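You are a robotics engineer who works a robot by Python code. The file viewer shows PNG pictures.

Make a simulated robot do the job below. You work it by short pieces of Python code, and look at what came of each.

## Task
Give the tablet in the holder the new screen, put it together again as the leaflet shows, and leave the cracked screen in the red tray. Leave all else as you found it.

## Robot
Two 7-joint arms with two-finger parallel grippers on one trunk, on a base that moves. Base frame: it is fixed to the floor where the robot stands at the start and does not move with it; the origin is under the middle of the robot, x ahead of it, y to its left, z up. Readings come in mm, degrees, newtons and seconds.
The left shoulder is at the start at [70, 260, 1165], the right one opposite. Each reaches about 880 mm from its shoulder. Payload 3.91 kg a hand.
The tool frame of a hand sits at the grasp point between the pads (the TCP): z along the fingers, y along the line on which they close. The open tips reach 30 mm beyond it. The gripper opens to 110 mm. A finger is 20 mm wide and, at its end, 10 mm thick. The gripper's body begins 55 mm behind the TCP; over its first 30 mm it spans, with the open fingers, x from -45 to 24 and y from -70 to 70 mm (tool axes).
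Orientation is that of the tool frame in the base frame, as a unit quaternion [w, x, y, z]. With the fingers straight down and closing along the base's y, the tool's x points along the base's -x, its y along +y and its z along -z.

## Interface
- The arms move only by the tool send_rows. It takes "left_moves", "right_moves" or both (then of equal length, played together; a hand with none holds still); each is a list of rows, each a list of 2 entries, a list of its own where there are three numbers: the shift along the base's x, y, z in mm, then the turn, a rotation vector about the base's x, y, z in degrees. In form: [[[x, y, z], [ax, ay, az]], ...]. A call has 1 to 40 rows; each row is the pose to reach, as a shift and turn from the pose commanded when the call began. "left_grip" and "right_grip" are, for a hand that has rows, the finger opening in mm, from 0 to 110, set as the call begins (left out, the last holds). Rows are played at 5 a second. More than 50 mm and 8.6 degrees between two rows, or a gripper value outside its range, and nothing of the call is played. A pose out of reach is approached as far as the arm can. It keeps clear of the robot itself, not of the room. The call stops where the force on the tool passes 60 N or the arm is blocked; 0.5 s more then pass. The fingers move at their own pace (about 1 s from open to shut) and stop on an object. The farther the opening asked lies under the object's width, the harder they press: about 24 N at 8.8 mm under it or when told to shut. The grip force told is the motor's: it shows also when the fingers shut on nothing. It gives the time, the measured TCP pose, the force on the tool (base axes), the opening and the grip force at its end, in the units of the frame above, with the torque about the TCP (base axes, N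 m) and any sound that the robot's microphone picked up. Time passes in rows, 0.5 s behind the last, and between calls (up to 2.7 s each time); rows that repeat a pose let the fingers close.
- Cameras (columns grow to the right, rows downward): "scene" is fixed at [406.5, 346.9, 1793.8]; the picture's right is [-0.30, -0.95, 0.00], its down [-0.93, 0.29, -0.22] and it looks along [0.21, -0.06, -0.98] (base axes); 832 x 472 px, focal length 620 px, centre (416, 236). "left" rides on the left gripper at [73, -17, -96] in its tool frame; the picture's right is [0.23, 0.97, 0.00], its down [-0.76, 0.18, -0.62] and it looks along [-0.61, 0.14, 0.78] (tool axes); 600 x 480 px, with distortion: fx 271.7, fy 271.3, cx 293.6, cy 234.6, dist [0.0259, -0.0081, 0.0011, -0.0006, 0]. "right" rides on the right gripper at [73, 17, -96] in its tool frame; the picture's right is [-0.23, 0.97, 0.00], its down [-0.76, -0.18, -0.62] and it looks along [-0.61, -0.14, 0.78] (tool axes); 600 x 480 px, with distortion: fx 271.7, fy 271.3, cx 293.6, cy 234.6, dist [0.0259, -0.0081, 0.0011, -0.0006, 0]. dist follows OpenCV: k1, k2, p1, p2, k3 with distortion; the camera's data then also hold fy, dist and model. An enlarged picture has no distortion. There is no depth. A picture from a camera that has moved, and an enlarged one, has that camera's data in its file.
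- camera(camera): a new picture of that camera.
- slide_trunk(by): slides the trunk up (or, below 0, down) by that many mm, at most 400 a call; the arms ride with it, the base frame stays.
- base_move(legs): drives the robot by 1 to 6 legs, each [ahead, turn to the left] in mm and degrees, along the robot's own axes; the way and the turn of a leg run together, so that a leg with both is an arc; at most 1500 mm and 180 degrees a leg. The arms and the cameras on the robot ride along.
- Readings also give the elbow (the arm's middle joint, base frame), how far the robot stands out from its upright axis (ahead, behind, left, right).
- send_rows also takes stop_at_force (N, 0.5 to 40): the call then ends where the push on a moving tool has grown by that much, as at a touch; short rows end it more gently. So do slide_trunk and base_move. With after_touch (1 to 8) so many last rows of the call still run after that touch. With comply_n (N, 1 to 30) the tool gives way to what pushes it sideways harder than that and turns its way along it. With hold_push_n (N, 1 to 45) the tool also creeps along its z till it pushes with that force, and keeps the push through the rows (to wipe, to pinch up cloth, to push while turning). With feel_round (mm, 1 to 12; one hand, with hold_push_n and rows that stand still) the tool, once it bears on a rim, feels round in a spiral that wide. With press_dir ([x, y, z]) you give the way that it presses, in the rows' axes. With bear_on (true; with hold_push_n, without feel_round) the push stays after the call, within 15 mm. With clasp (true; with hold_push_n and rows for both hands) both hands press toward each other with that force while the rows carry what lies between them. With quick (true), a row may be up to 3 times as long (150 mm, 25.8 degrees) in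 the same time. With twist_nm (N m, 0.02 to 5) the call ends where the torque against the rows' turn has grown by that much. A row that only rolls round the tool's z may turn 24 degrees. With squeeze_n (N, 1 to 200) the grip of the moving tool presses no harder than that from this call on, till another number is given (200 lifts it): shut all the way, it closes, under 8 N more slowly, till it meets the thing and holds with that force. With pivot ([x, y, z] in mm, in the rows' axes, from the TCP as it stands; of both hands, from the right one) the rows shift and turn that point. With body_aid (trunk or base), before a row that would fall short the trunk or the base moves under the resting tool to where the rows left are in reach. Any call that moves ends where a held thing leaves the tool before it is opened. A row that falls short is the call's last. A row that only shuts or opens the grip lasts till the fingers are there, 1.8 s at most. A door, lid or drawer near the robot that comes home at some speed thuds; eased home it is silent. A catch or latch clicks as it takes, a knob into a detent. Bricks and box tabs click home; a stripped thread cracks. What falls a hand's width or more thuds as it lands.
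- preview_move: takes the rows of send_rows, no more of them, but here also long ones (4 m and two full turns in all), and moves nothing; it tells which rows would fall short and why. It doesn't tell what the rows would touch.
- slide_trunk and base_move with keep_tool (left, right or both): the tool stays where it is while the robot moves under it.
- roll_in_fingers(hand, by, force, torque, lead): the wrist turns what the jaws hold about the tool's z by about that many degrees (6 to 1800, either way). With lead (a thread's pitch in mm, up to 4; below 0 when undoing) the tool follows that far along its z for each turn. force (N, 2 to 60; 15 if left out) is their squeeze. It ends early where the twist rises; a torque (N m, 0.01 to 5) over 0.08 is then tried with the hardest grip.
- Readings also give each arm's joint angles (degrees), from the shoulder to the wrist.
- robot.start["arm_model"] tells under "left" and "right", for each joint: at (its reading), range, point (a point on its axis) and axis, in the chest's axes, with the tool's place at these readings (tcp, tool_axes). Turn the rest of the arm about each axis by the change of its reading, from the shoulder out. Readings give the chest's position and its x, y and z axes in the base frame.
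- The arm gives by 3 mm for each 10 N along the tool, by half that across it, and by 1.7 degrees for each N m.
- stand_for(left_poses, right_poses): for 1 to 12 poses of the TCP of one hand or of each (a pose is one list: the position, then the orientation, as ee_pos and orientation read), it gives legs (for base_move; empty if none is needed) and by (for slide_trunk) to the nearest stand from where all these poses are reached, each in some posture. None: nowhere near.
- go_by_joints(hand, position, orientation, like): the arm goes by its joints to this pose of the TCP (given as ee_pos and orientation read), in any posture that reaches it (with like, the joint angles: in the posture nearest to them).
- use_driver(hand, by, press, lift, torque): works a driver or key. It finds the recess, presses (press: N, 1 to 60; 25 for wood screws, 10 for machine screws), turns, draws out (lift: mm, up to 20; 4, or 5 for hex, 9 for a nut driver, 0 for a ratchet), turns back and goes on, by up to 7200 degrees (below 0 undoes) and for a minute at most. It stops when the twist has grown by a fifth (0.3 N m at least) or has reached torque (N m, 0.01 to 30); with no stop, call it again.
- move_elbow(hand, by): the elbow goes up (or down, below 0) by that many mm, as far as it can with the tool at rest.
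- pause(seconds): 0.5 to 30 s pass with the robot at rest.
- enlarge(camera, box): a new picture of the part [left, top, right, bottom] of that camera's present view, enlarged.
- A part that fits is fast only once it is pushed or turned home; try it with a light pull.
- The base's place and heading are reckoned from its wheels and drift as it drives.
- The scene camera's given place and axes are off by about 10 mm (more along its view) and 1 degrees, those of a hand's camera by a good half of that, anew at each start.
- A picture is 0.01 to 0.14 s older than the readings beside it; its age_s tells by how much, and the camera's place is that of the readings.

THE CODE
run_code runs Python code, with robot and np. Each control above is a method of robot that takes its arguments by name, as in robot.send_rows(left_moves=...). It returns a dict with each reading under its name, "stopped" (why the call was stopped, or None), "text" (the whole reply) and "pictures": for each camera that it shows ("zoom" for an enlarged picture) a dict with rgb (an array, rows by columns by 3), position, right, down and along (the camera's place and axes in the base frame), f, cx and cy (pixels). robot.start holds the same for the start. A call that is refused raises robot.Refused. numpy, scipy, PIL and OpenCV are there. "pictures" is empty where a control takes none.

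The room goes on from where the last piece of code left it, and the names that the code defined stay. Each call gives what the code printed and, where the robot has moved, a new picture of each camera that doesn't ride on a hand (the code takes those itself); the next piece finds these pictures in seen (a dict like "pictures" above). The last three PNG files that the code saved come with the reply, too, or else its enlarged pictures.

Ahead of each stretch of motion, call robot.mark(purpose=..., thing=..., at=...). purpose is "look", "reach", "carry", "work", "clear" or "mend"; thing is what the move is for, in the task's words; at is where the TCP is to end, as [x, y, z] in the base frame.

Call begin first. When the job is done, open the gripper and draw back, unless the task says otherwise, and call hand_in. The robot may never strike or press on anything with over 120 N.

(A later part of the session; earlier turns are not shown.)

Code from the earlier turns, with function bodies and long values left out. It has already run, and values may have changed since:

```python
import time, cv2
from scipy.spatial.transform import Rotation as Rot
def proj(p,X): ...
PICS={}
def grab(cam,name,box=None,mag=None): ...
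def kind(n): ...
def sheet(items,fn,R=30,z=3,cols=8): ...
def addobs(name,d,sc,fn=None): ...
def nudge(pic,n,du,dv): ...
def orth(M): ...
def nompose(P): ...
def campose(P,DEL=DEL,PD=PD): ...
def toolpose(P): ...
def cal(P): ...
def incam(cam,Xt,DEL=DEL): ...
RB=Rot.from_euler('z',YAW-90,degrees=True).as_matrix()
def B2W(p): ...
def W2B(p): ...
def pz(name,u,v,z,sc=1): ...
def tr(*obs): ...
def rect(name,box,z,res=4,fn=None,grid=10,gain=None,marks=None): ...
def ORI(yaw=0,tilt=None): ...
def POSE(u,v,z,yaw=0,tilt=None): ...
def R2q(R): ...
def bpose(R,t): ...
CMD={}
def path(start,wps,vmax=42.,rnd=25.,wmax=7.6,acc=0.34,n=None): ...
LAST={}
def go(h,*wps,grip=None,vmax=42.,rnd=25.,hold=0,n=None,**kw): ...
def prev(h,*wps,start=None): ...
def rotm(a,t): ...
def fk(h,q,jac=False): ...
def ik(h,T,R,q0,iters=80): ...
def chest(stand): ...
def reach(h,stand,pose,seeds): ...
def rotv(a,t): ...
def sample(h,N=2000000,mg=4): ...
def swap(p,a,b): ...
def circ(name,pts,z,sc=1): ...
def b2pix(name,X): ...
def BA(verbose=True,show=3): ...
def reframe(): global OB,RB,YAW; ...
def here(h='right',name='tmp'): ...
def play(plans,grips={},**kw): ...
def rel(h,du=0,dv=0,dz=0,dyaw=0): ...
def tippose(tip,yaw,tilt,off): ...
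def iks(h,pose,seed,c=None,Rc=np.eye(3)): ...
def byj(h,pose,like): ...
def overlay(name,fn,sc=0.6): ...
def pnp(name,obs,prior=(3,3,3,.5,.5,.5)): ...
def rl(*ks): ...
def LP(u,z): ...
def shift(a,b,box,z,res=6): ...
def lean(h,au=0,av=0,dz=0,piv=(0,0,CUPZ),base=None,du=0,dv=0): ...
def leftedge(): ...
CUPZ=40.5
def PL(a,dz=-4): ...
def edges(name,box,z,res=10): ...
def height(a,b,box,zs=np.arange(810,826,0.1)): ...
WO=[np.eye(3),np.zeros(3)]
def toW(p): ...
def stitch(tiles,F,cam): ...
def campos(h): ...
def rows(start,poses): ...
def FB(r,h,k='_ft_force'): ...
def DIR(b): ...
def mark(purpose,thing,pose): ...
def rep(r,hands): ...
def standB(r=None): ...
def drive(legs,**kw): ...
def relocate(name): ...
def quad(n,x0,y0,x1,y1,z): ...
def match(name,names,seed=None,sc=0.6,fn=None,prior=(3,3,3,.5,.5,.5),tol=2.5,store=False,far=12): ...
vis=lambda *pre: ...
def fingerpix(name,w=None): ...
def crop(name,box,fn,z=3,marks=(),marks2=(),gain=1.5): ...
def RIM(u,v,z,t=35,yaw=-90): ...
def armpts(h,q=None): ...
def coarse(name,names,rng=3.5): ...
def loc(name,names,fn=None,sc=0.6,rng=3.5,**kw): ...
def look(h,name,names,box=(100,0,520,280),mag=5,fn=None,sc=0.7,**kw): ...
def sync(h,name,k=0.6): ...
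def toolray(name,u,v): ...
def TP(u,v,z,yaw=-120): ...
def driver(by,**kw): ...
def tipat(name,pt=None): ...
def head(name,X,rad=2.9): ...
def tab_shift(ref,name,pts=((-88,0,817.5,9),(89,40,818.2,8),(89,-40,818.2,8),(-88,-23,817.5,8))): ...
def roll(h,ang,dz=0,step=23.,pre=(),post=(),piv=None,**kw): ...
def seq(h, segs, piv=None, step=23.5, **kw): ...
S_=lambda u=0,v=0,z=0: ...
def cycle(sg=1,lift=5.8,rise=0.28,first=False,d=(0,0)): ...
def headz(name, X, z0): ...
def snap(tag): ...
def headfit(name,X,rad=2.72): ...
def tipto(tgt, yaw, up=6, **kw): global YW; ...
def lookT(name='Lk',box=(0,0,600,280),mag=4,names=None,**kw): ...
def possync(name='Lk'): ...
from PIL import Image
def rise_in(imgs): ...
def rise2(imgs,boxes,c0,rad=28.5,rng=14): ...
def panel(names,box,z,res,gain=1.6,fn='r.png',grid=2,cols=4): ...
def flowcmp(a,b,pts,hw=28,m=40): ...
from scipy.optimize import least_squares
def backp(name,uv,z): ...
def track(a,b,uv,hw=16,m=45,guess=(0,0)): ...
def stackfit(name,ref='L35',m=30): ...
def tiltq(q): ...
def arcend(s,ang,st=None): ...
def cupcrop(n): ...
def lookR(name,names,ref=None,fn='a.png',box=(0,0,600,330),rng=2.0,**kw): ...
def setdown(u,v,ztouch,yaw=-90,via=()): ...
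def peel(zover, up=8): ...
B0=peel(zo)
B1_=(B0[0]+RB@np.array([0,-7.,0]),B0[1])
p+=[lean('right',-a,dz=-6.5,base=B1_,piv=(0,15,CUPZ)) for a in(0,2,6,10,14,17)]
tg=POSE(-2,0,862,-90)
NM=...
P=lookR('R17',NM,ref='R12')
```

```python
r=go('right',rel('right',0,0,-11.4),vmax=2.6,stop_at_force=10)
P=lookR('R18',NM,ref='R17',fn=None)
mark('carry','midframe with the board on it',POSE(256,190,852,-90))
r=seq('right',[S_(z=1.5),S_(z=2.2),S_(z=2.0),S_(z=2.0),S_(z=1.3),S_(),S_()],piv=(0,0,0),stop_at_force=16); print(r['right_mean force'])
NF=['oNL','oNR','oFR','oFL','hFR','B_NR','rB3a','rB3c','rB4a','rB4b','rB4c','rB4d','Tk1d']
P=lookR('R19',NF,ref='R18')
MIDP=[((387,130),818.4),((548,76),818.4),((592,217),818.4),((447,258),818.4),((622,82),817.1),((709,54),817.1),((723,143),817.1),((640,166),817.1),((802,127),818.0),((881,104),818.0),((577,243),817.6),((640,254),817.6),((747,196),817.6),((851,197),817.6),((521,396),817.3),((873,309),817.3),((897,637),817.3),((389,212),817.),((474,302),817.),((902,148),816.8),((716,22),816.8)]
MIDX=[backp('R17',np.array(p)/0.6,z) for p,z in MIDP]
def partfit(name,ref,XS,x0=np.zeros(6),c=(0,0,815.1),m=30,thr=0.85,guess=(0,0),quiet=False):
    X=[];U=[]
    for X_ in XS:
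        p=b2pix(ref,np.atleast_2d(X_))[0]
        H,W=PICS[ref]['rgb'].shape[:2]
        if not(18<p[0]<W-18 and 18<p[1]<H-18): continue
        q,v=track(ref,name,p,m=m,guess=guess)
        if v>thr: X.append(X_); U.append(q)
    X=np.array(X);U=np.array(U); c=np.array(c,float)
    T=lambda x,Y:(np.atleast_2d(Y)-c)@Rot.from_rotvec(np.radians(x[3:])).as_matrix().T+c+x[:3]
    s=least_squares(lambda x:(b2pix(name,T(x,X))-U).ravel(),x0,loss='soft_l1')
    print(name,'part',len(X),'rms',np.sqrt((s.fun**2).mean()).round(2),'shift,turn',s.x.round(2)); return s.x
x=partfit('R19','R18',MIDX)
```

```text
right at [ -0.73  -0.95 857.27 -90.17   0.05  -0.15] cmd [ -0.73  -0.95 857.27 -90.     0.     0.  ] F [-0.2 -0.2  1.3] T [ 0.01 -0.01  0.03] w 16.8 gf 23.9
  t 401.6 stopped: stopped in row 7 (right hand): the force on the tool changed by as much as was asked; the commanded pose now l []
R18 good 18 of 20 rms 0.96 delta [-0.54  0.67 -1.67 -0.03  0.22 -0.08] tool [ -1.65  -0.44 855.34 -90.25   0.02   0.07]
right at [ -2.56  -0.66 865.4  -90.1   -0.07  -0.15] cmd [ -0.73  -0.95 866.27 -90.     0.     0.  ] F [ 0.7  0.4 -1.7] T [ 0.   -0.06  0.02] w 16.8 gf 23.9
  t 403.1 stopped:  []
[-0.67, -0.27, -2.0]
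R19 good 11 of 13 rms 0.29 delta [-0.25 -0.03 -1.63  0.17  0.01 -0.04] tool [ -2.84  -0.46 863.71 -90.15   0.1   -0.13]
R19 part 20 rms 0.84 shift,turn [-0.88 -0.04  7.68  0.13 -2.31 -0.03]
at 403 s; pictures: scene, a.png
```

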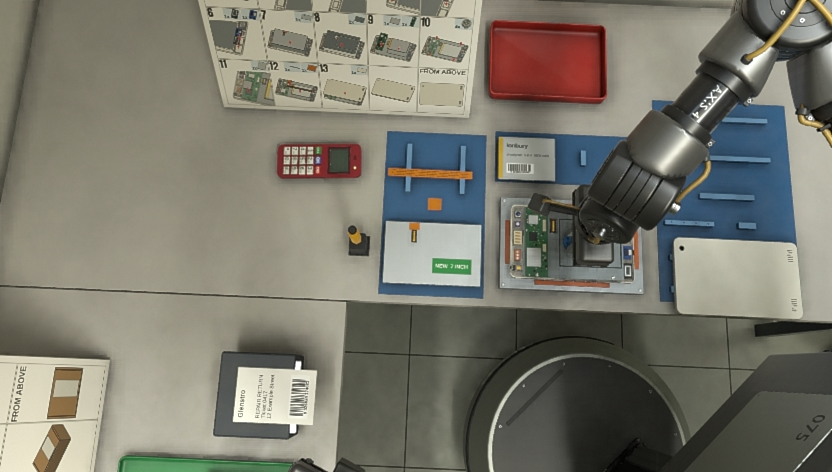

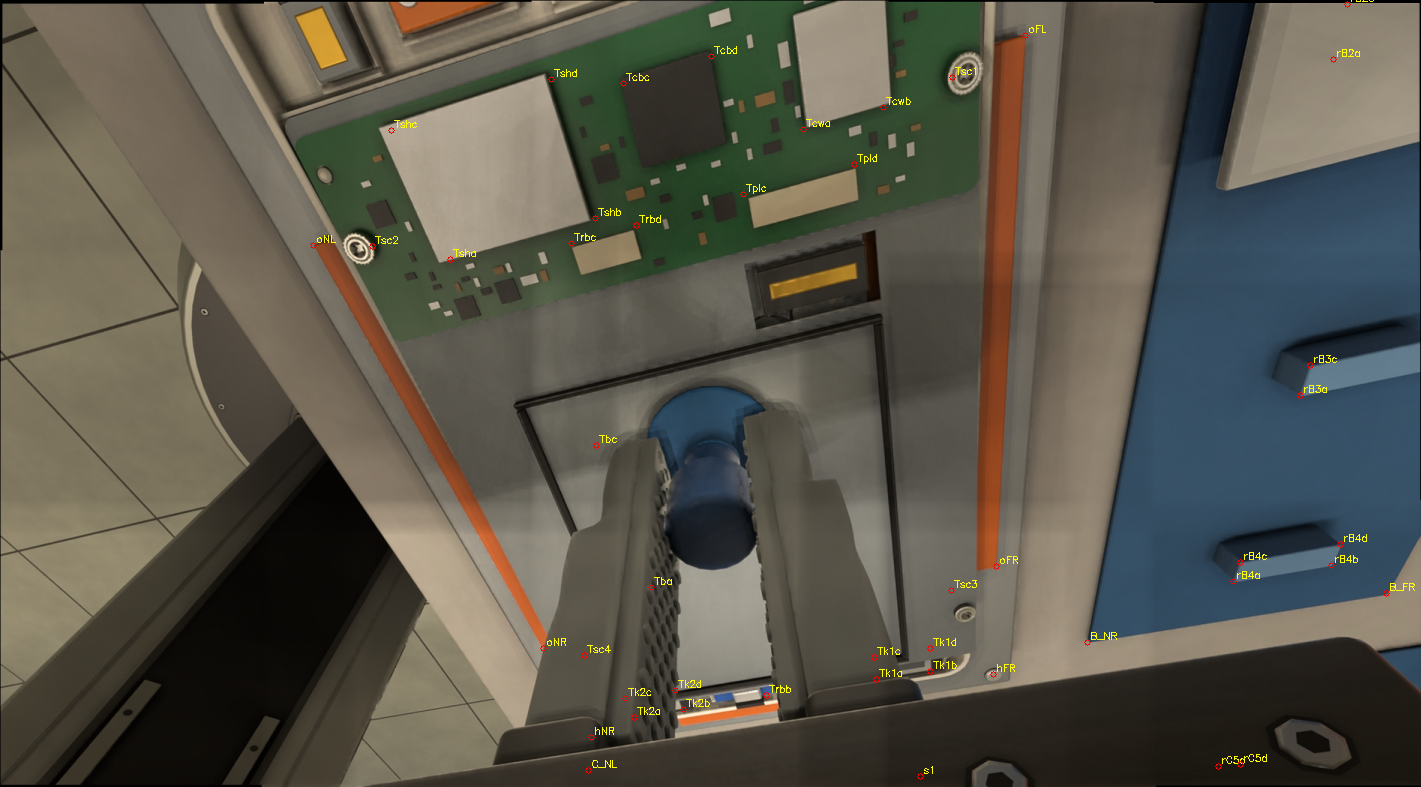

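```python
FRP=[((331,40),817.3),((306,16),817.3),((354,64),817.3),((412,36),817.3),((414,4),817.3),((300,108),816.),((240,40),817.3)]
for p,z in FRP:
    X=backp('R17',np.array(p)/0.6,z); a=b2pix('R18',X[None])[0]; q,v=track('R18','R19',a,hw=14,m=30); zs=np.arange(-2,8,0.1); e=[np.linalg.norm(b2pix('R19',(X+[0,0,d])[None])[0]-q) for d in zs]
    print(X.round(1),'corr',round(v,2),'moved px',(q-b2pix('R19',X[None])[0]).round(1),'best dz',round(zs[np.argmin(e)],1),'res',round(min(e),1))
ims=[cv2.resize(PICS[n]['rgb'][0:520,350:850],None,fx=1.2,fy=1.2,interpolation=cv2.INTER_CUBIC) for n in['R17','R18','R19']]
Image.fromarray(np.clip(np.hstack(ims)*1.3,0,255).astype(np.uint8)).save('c.png')
z=robot.enlarge(camera='scene',box=[495,190,595,300])['pictures']['zoom']['rgb']; Image.fromarray(z).resize((z.shape[1]*2,z.shape[0]*2),Image.BICUBIC).save('z.png')
```

```text
[-86.7 -43.6 817.3] corr 0.65 moved px [-63.9 -31.7] best dz 7.9 res 42.7
[-90.3 -45.7 817.3] corr 0.9 moved px [-17.7 -15. ] best dz 3.8 res 14.2
[-83.  -41.7 817.3] corr 0.98 moved px [-22.6  -7.5] best dz 5.3 res 9.5
[-83.9 -30.5 817.3] corr 0.95 moved px [-20.2 -10.4] best dz 5.8 res 10.6
[-87.5 -28.2 817.3] corr 0.92 moved px [-65.9 -16.8] best dz 7.9 res 39.9
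[-79.9 -54.7 816. ] corr 0.99 moved px [-24.9  -5.7] best dz 5.0 res 10.3
[-90.3 -58.  817.3] corr 1.0 moved px [-34.  -15.6] best dz 6.0 res 16.1
at 403 s; pictures: c.png, z.png
```

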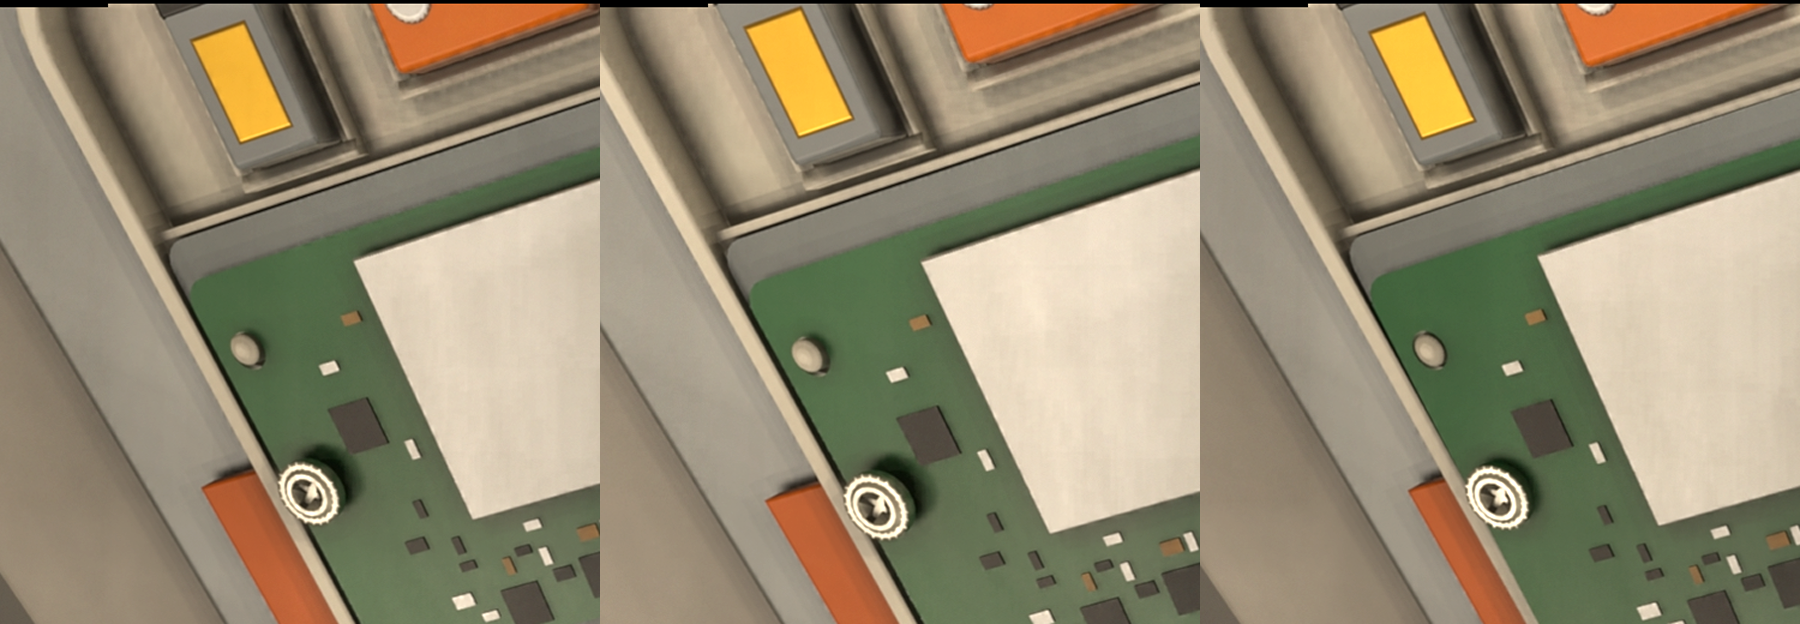

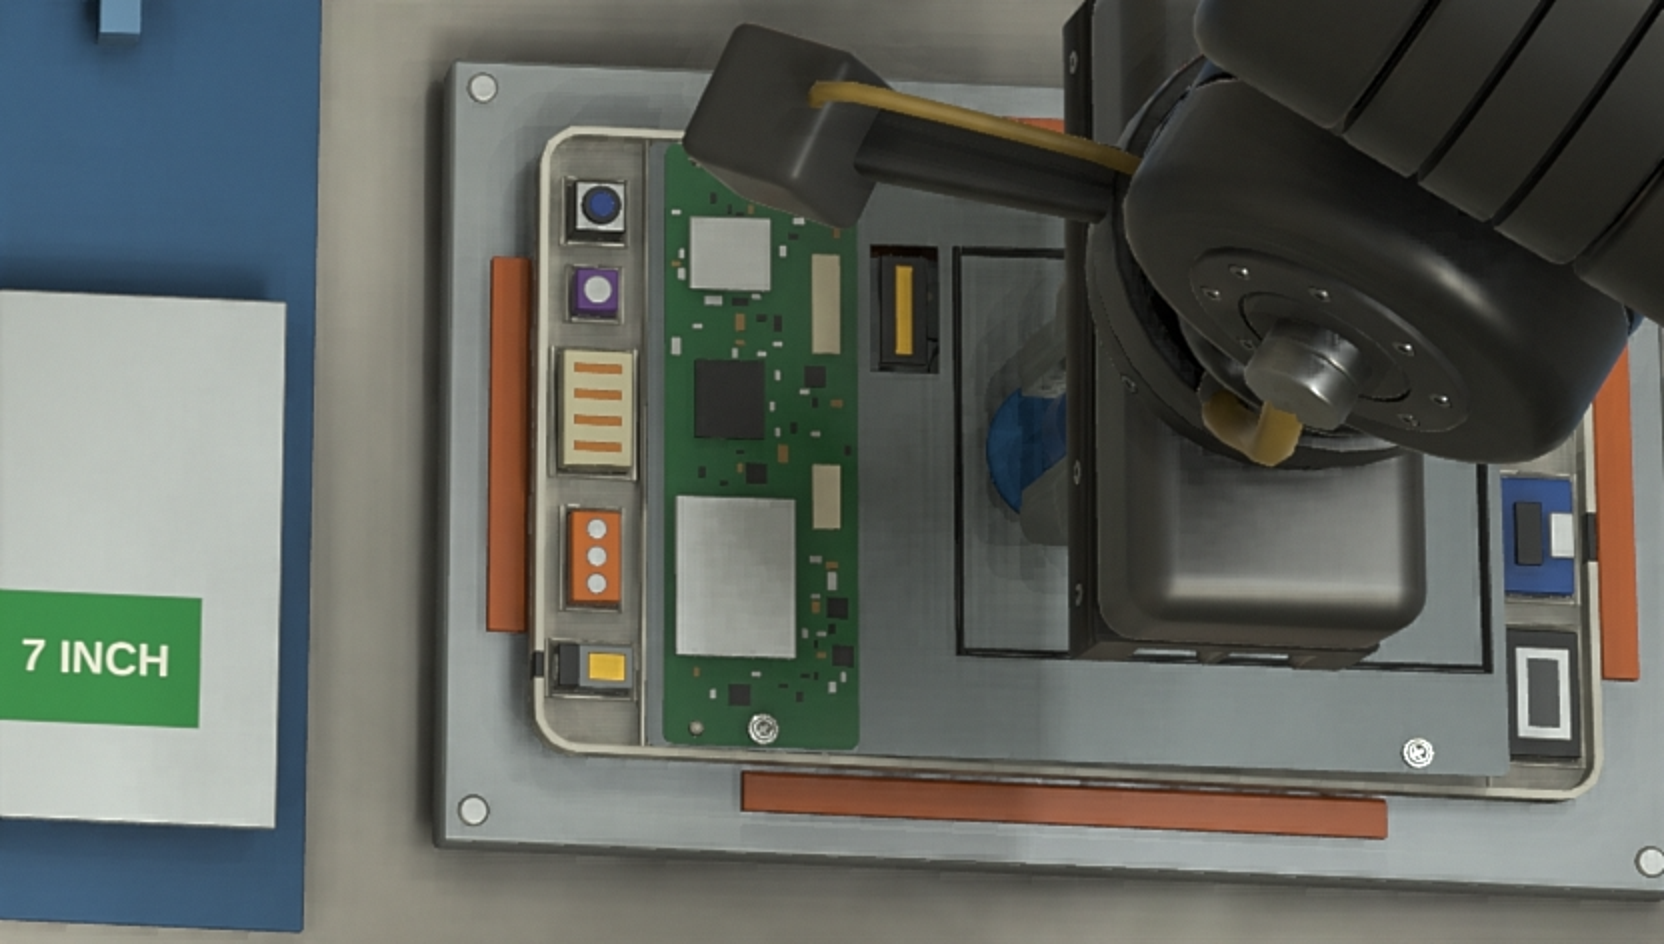

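```python
FRP=[((331,40),817.3),((306,16),817.3),((354,64),817.3),((334,71),817.3),((327,12),817.3),((412,36),817.3),((300,108),816.),((357,79),815.),((770,281),818.5),((851,262),818.5),((853,276),818.5),((772,296),818.5),((965,672),817.3)]
FRX=[backp('R17',np.array(p)/0.6,z) for p,z in FRP]
x=partfit('R19','R17',FRX,thr=0.8); x=partfit('R19','R17',MIDX,thr=0.8);  x=partfit('R18','R17',MIDX,thr=0.8,m=45)
ims=[np.vstack([cv2.resize(PICS[n]['rgb'][0:220,1480:1780],None,fx=2,fy=2,interpolation=cv2.INTER_CUBIC),cv2.resize(PICS[n]['rgb'][260:480,470:770],None,fx=2,fy=2,interpolation=cv2.INTER_CUBIC),cv2.resize(PICS[n]['rgb'][940:1160,1440:1740],None,fx=2,fy=2,interpolation=cv2.INTER_CUBIC)]) for n in['R17','R18','R19']]
Image.fromarray(np.clip(np.hstack(ims)*1.3,0,255).astype(np.uint8)).save('c.png')
```

```text
R19 part 12 rms 2.01 shift,turn [-0.88 -0.07  2.37  0.58  1.62  0.01]
R19 part 20 rms 0.47 shift,turn [-0.89 -0.03  7.69  0.17 -2.3  -0.02]
R18 part 21 rms 0.27 shift,turn [-0.02  0.01 -0.06  0.09  0.08  0.01]
at 403 s; pictures: c.png
```

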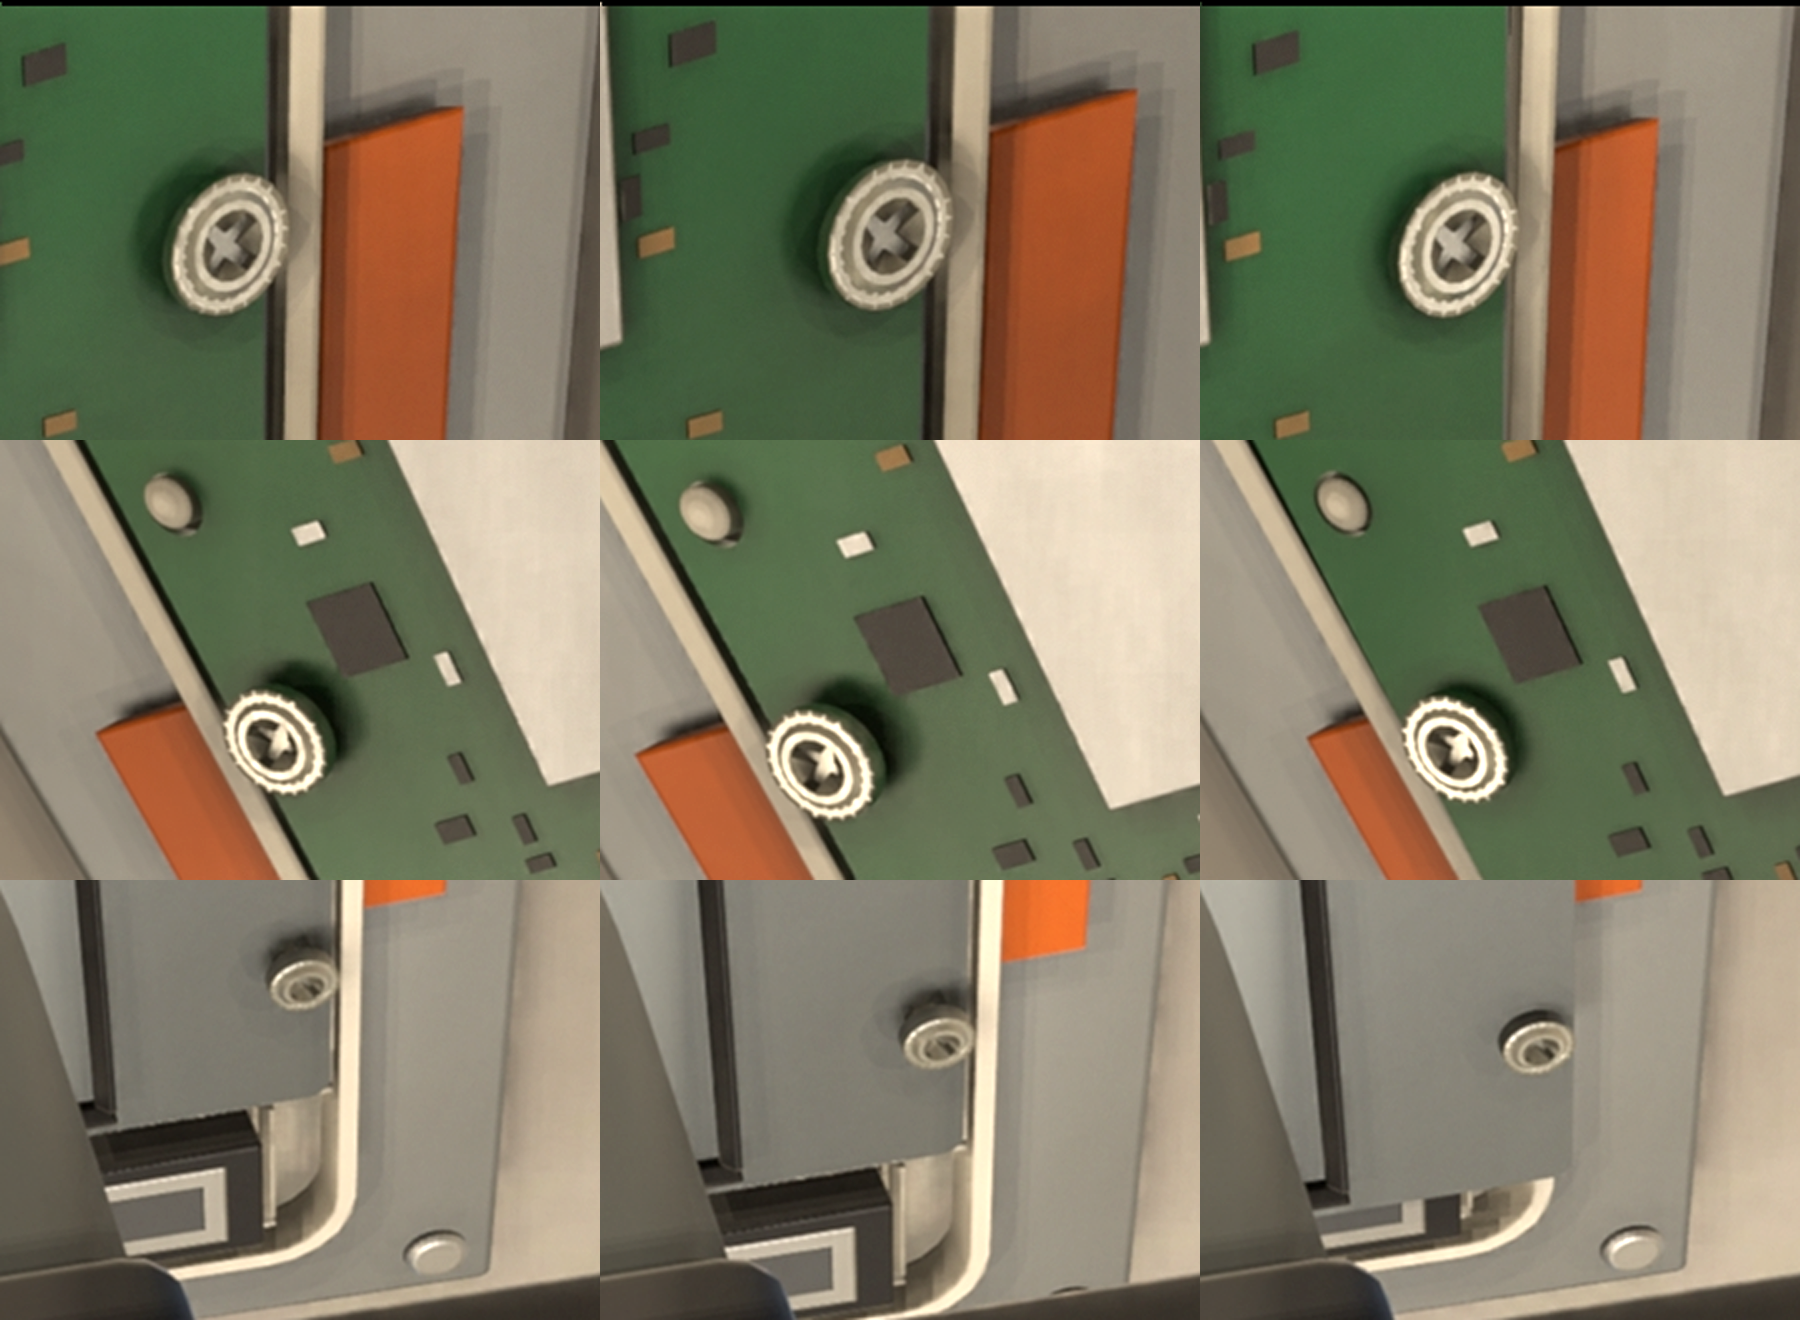

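```python
mark('mend','midframe with the board on it',rel('right',1.1,0,-8.8))
r=seq('right',[S_(0.7,0,-0.2),S_(0.45,0,-0.8),S_(z=-1.6),S_(z=-1.8),S_(z=-1.8),S_(z=-1.6),S_(z=-1.2),S_(),S_()],piv=(0,0,0)); print(r['right_mean force'])
P=lookR('R20',NF,ref='R19')
x=partfit('R20','R17',FRX,thr=0.8,m=45); x=partfit('R20','R17',MIDX,thr=0.8,m=45)
```

```text
right at [ -1.45   0.46 855.54 -90.13   0.     0.05] cmd [  0.42  -0.95 857.27 -90.     0.     0.  ] F [-2.8 -0.9  0.6] T [-0.01  0.04 -0.04] w 16.5 gf 24.4
  t 405.0 stopped:  []
[0.59, 1.47, 1.17]
R20 good 12 of 13 rms 0.73 delta [ 0.3  -1.15 -0.04  0.17  0.14 -0.07] tool [ -1.4   -0.49 855.28 -90.2    0.17   0.19]
R20 part 11 rms 2.2 shift,turn [ 0.1  -0.06  0.   -0.03 -0.    0.05]
R20 part 21 rms 0.33 shift,turn [ 0.21 -0.02 -0.25  0.21  0.13 -0.12]
at 405 s; pictures: scene, a.png
```

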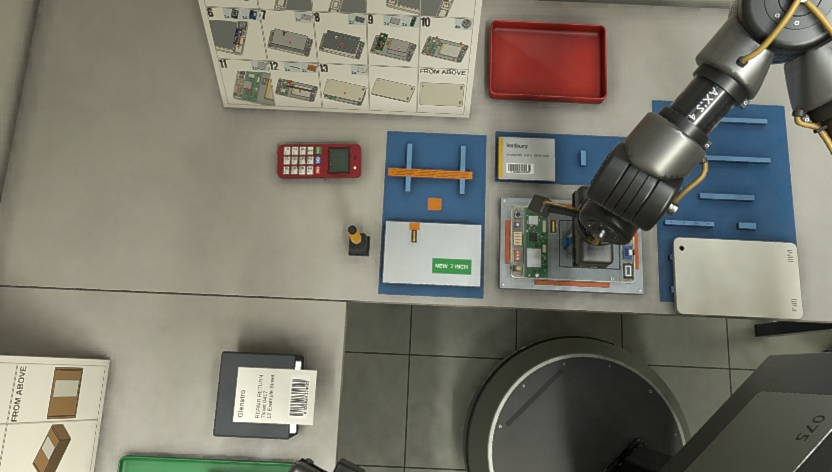

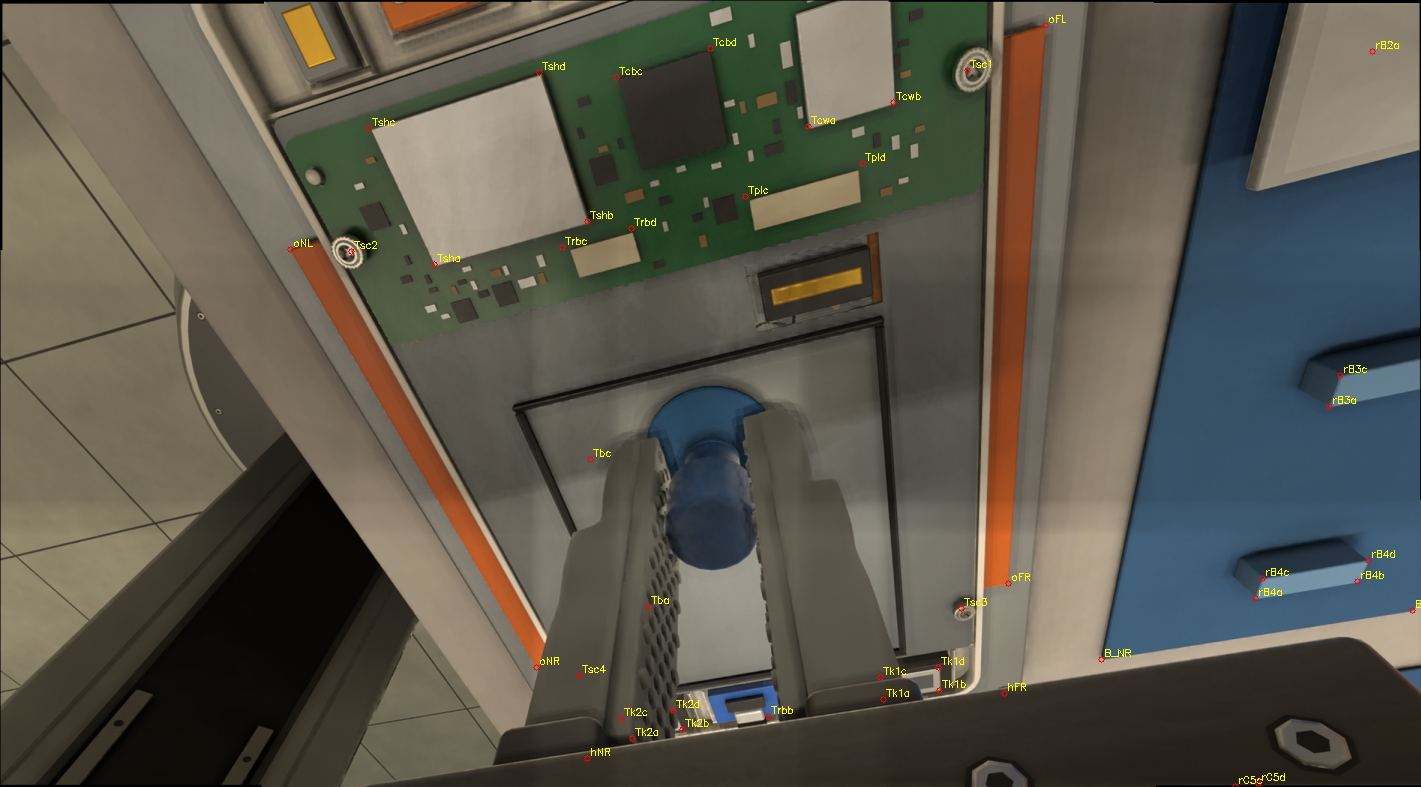

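```python
B0=CMD['right']
mark('carry','midframe with the board on it',POSE(256,190,852,-90))
p=[lean('right',0,a,dz=0.5,du=-0.3,base=B0,piv=(-81,0,CUPZ)) for a in(0.3,0.8,1.4,2.0,2.6,2.9,2.9,2.9)]
r=play({'right':p},{}); print(RB.T@WO[0]@np.array(r['right_mean force']))
P=lookR('R21',NF,ref='R20',rng=3)
x=partfit('R21','R17',FRX,thr=0.8,m=45); x=partfit('R21','R17',MIDX,thr=0.8,m=45)
```

```text
right at [  0.42   0.41 859.87 -90.15  -0.08   2.48] cmd [  2.27  -0.95 861.82 -90.     0.     2.9 ] F [ 0.2  0.2 -1.9] T [ 0.04 -0.04  0.03] w 16.5 gf 24.2
  t 406.7 stopped:  []
[-0.5   0.44 -2.18]
R21 good 11 of 12 rms 0.74 delta [ 0.2  -1.23 -1.06  0.18  0.12 -0.02] tool [  0.4   -0.54 858.62 -90.16   0.1    2.6 ]
R21 part 11 rms 1.42 shift,turn [ 0.17 -0.38  1.95 -0.66 -0.16  0.1 ]
R21 part 21 rms 0.68 shift,turn [ 0.33 -0.1   2.71  0.21  0.72 -0.02]
at 407 s; pictures: scene, a.png
```

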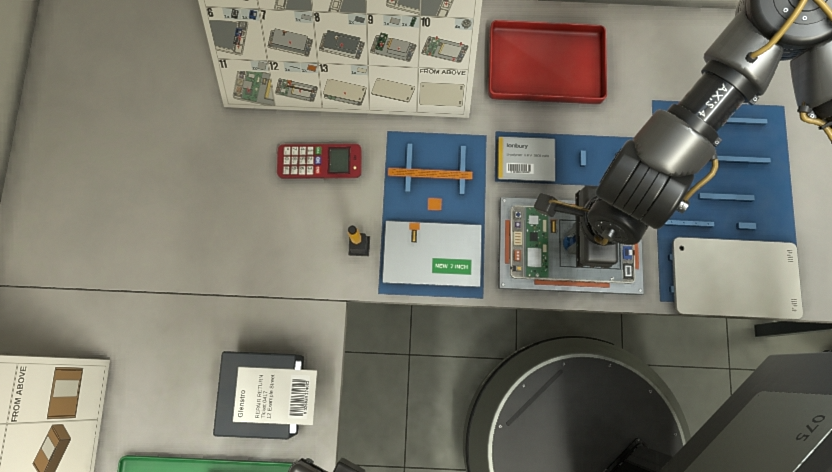

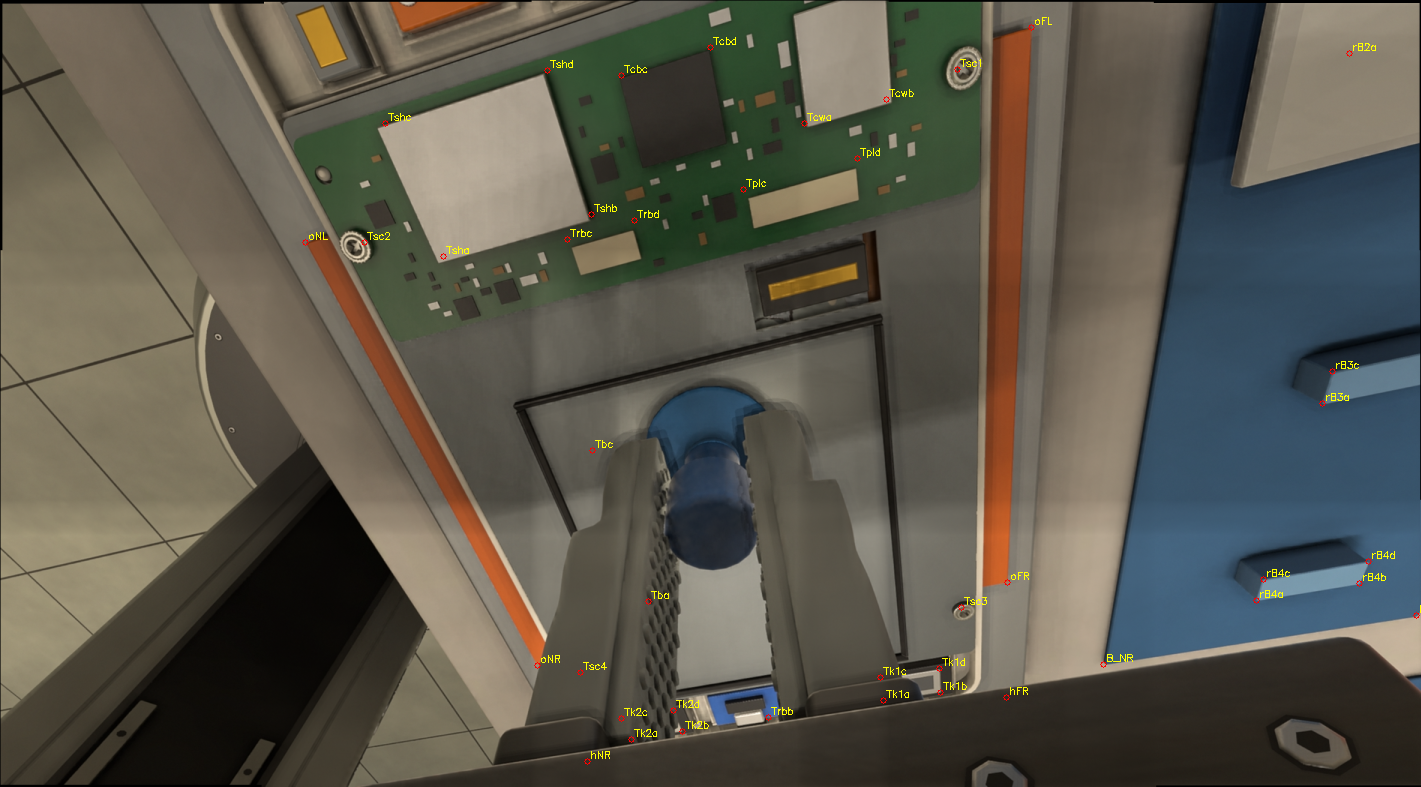

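```python
ims=[]
for n in['R17','R19','R20','R21']:
    a=rect(n,(50,44,104,72),817.3,16,gain=1.5); b=rect(n,(-84,-70,-46,-42),817.3,16,gain=1.5); c=rect(n,(-66,44,-46,72),817.3,16,gain=1.5)
    im=np.hstack([a,b,c]).copy(); cv2.putText(im,n,(5,25),0,0.8,(0,255,255),2); ims.append(im[40:360] if 0 else im)
Image.fromarray(np.vstack(ims)).resize((1344,1344)).save('c.png')
for p in [(965,672),(930,652),(741,693),(715,678)]:
    X=backp('R17',np.array(p)/0.6,817.4)
    for n in['R19','R20','R21']:
        g=b2pix(n,X[None])[0]-np.array(p)/0.6; q,v=track('R17',n,np.array(p)/0.6,hw=14,m=14,guess=g); print(n,X.round(0),round(v,2),(backp(n,q,817.4)-X).round(2))
```

```text
R19 [ 97.  58. 817.] 0.99 [-0.61  0.04  0.  ]
R20 [ 97.  58. 817.] 0.83 [ 0.05 -0.01  0.  ]
R21 [ 97.  58. 817.] 0.81 [-0.51  0.05  0.  ]
R19 [ 85.  48. 817.] 0.49 [ 3.94 -0.13  0.  ]
R20 [ 85.  48. 817.] 0.99 [ 0.05 -0.05  0.  ]
R21 [ 85.  48. 817.] 0.99 [ 0.2  -0.15  0.  ]
R19 [ 90. -11. 817.] 0.93 [-0.59 -0.2   0.  ]
R20 [ 90. -11. 817.] 0.99 [-0.11 -0.15  0.  ]
R21 [ 90. -11. 817.] 1.0 [ 0.11 -0.28  0.  ]
R19 [ 81. -18. 817.] -0.2 [0.07 2.61 0.  ]
R20 [ 81. -18. 817.] 0.98 [-0.26 -0.06  0.  ]
R21 [ 81. -18. 817.] 0.79 [-2.4  -0.58  0.  ]
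at 407 s; pictures: c.png
```

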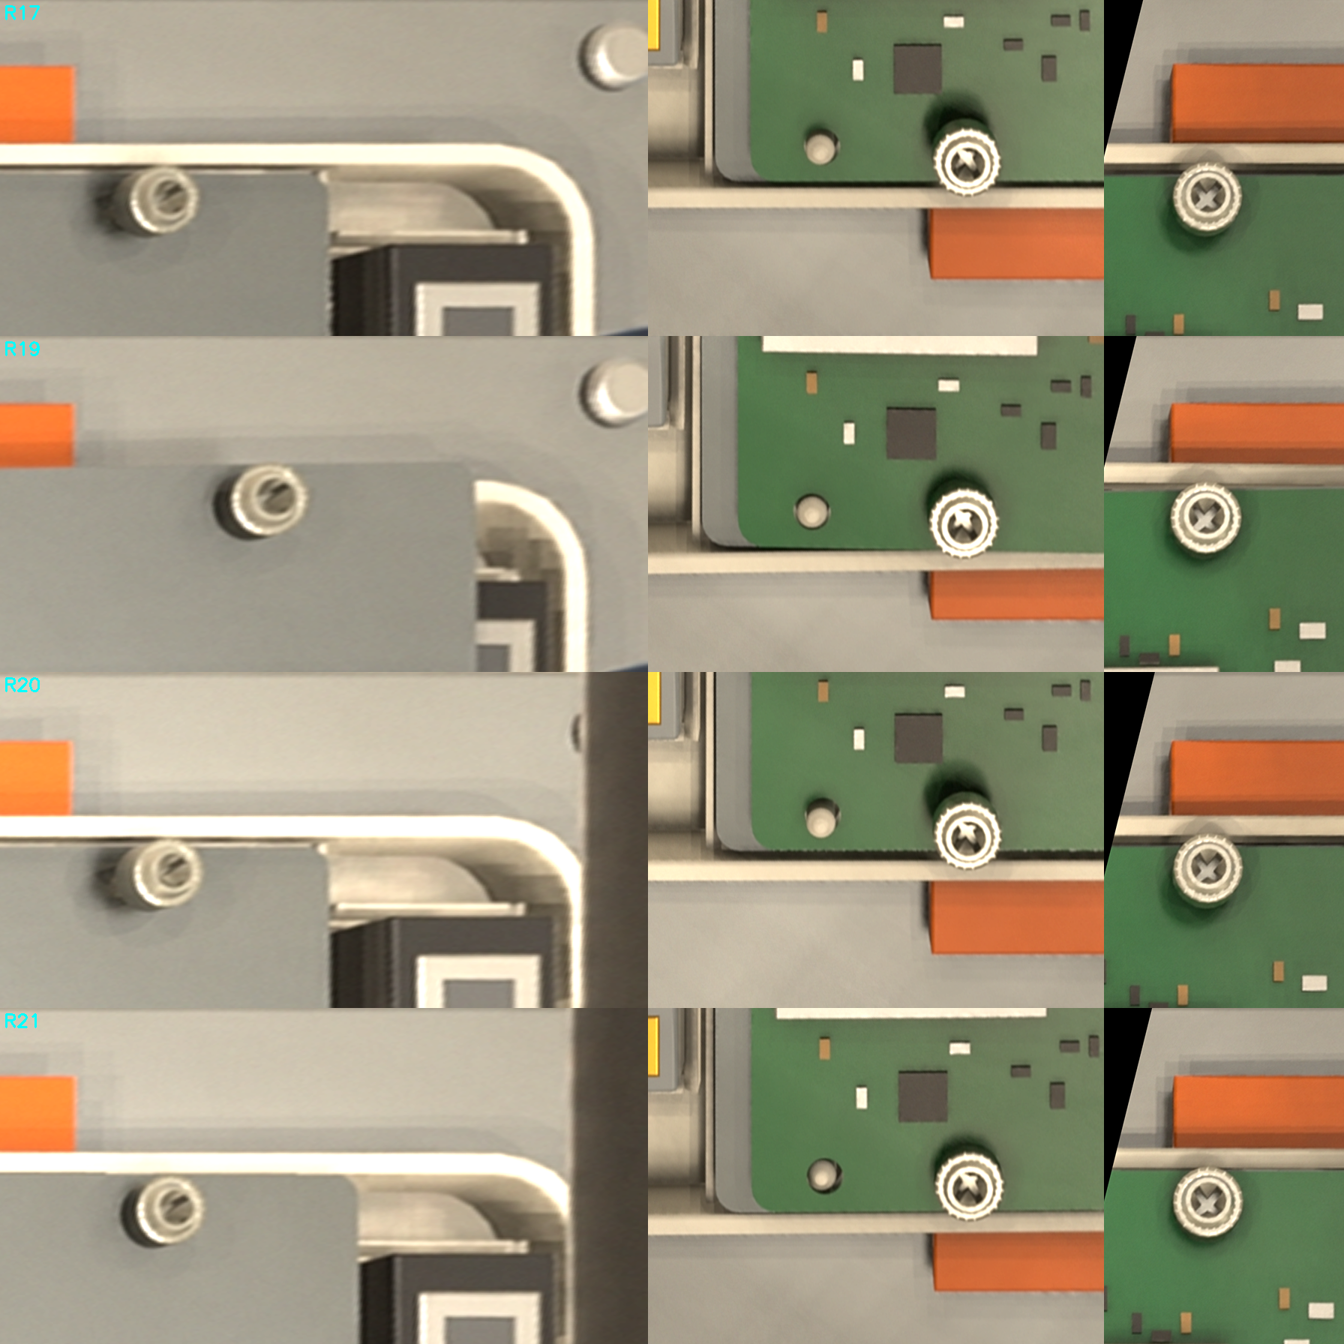

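```python
mark('mend','midframe with the board on it',lean('right',0,-2.2,dz=1.7,du=-0.3,base=B0,piv=(55.5,0,CUPZ)))
tg=lean('right',0,-2.2,dz=1.7,du=-0.3,base=B0,piv=(55.5,0,CUPZ))
r=go('right',tg,n=5,hold=2); print(RB.T@WO[0]@np.array(r['right_mean force']))
P=lookR('R22',NF,ref='R21',rng=3)
x=partfit('R22','R17',FRX,thr=0.8,m=45); x=partfit('R22','R17',MIDX,thr=0.8,m=45)
ims=[]
for n in['R20','R22']:
    a=rect(n,(50,44,104,72),817.3,16,gain=1.5); b=rect(n,(-84,-70,-46,-42),817.3,16,gain=1.5); c=rect(n,(-66,44,-46,72),817.3,16,gain=1.5)
    im=np.hstack([a,b,c]).copy(); cv2.putText(im,n,(5,25),0,0.8,(0,255,255),2); ims.append(im)
Image.fromarray(np.vstack(ims)).resize((1344,672)).save('c.png')
```

```text
right at [ -2.65  -1.35 860.6  -90.22   0.01  -2.16] cmd [ -1.47  -0.95 861.07 -90.     0.    -2.2 ] F [ 1.   0.5 -2.1] T [-0.01  0.07 -0.01] w 16.5 gf 23.9
  t 408.2 stopped:  []
[ 0.28  0.14 -1.59]
R22 good 11 of 12 rms 0.56 delta [ 0.06  0.45 -1.68  0.14  0.18 -0.05] tool [ -2.9   -0.74 858.63 -90.28   0.14  -1.97]
R22 part 12 rms 1.9 shift,turn [ 0.2  -0.27  1.4  -0.08 -0.78  0.13]
R22 part 21 rms 0.56 shift,turn [ 0.23 -0.29  2.97  0.19 -0.79 -0.09]
at 408 s; pictures: scene, a.png, c.png
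```

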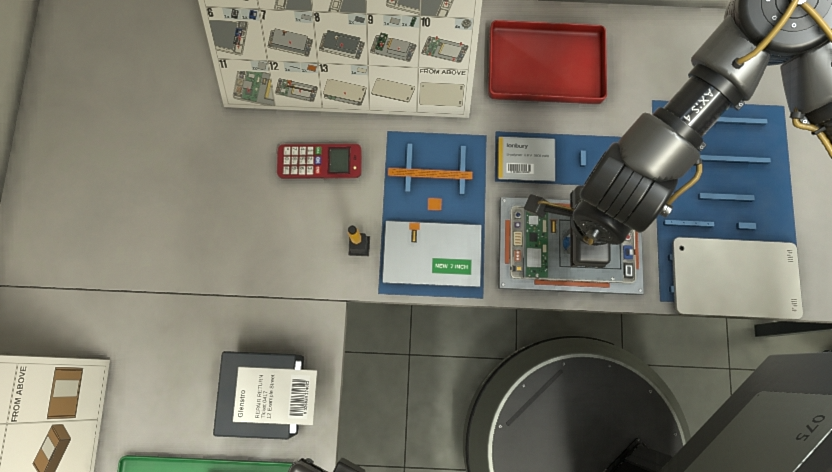

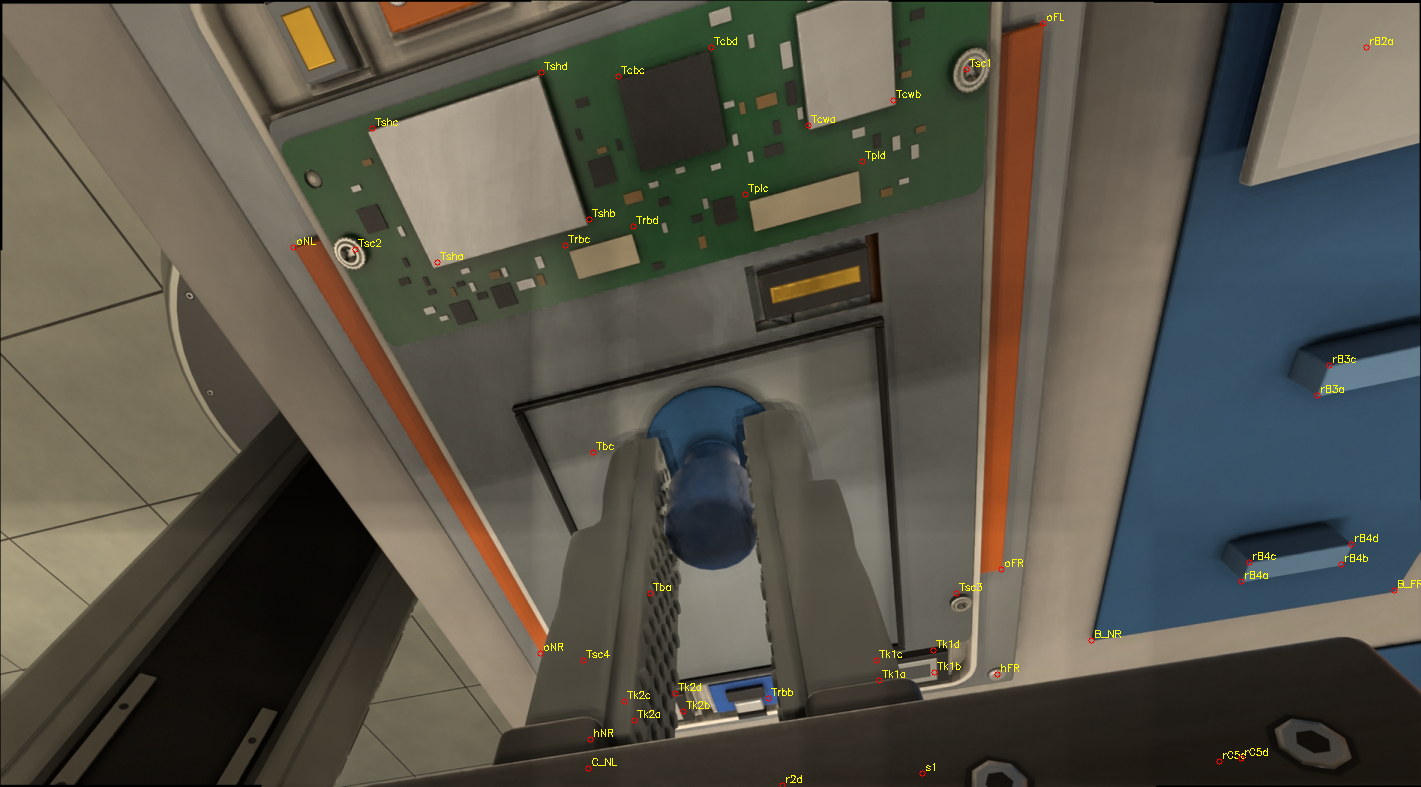

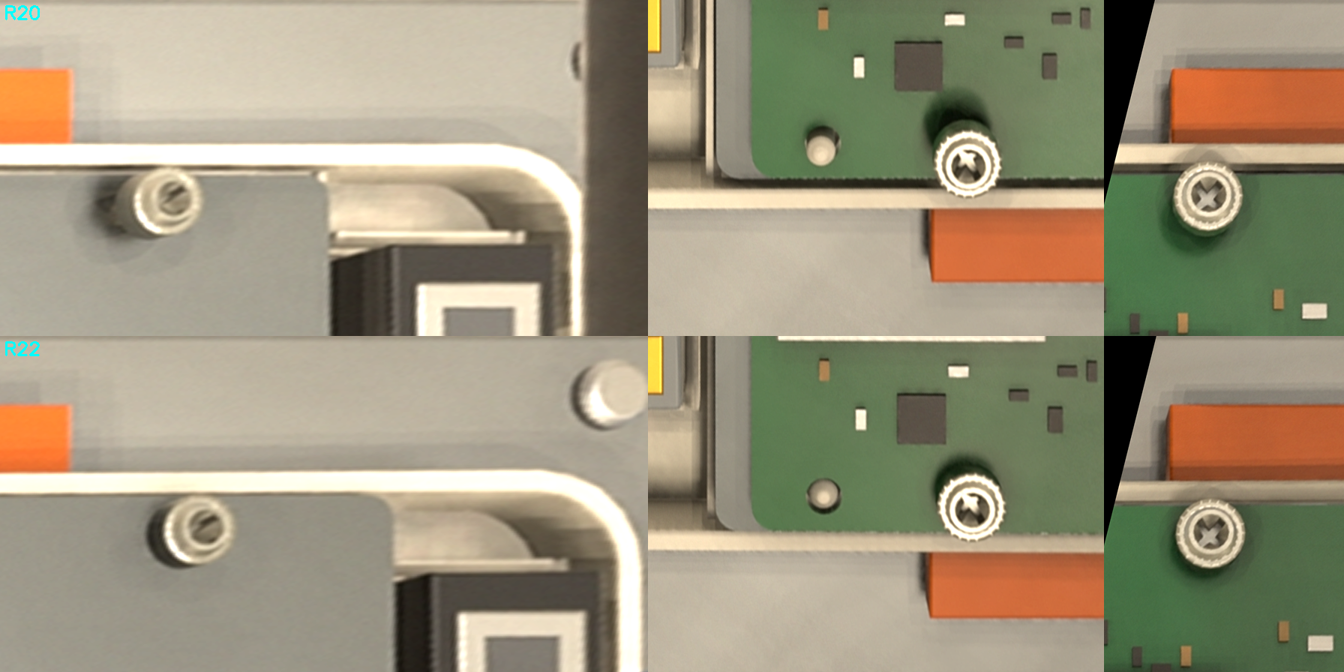

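```python
tg=lean('right',0,0,dz=0.1,du=-0.3,base=B0)
mark('mend','midframe with the board on it',tg)
r=go('right',tg,n=5,hold=1)
P=lookR('R23',NF,ref='R20',rng=2,fn=None)
x=partfit('R23','R17',FRX,thr=0.8,m=45); x=partfit('R23','R17',MIDX,thr=0.8,m=45)
```

```text
right at [ -1.84   0.11 856.35 -90.23  -0.14  -0.25] cmd [  0.12  -0.95 857.37 -90.    -0.     0.  ] F [-1.7  0.1 -0.4] T [-0.01  0.1  -0.01] w 16.5 gf 24.3
  t 410.0 stopped:  []
R23 good 12 of 13 rms 0.58 delta [-0.11 -0.98 -0.89  0.17  0.07 -0.01] tool [ -2.07  -0.59 855.33 -90.24   0.03  -0.18]
R23 part 12 rms 1.46 shift,turn [-0.03 -0.14  0.07 -0.15 -0.02  0.18]
R23 part 21 rms 0.38 shift,turn [-0.22 -0.27 -0.16  0.2   0.05 -0.1 ]
at 410 s; pictures: scene, 1897_zoom.png, 1898_zoom.png, 1899_zoom.png
```

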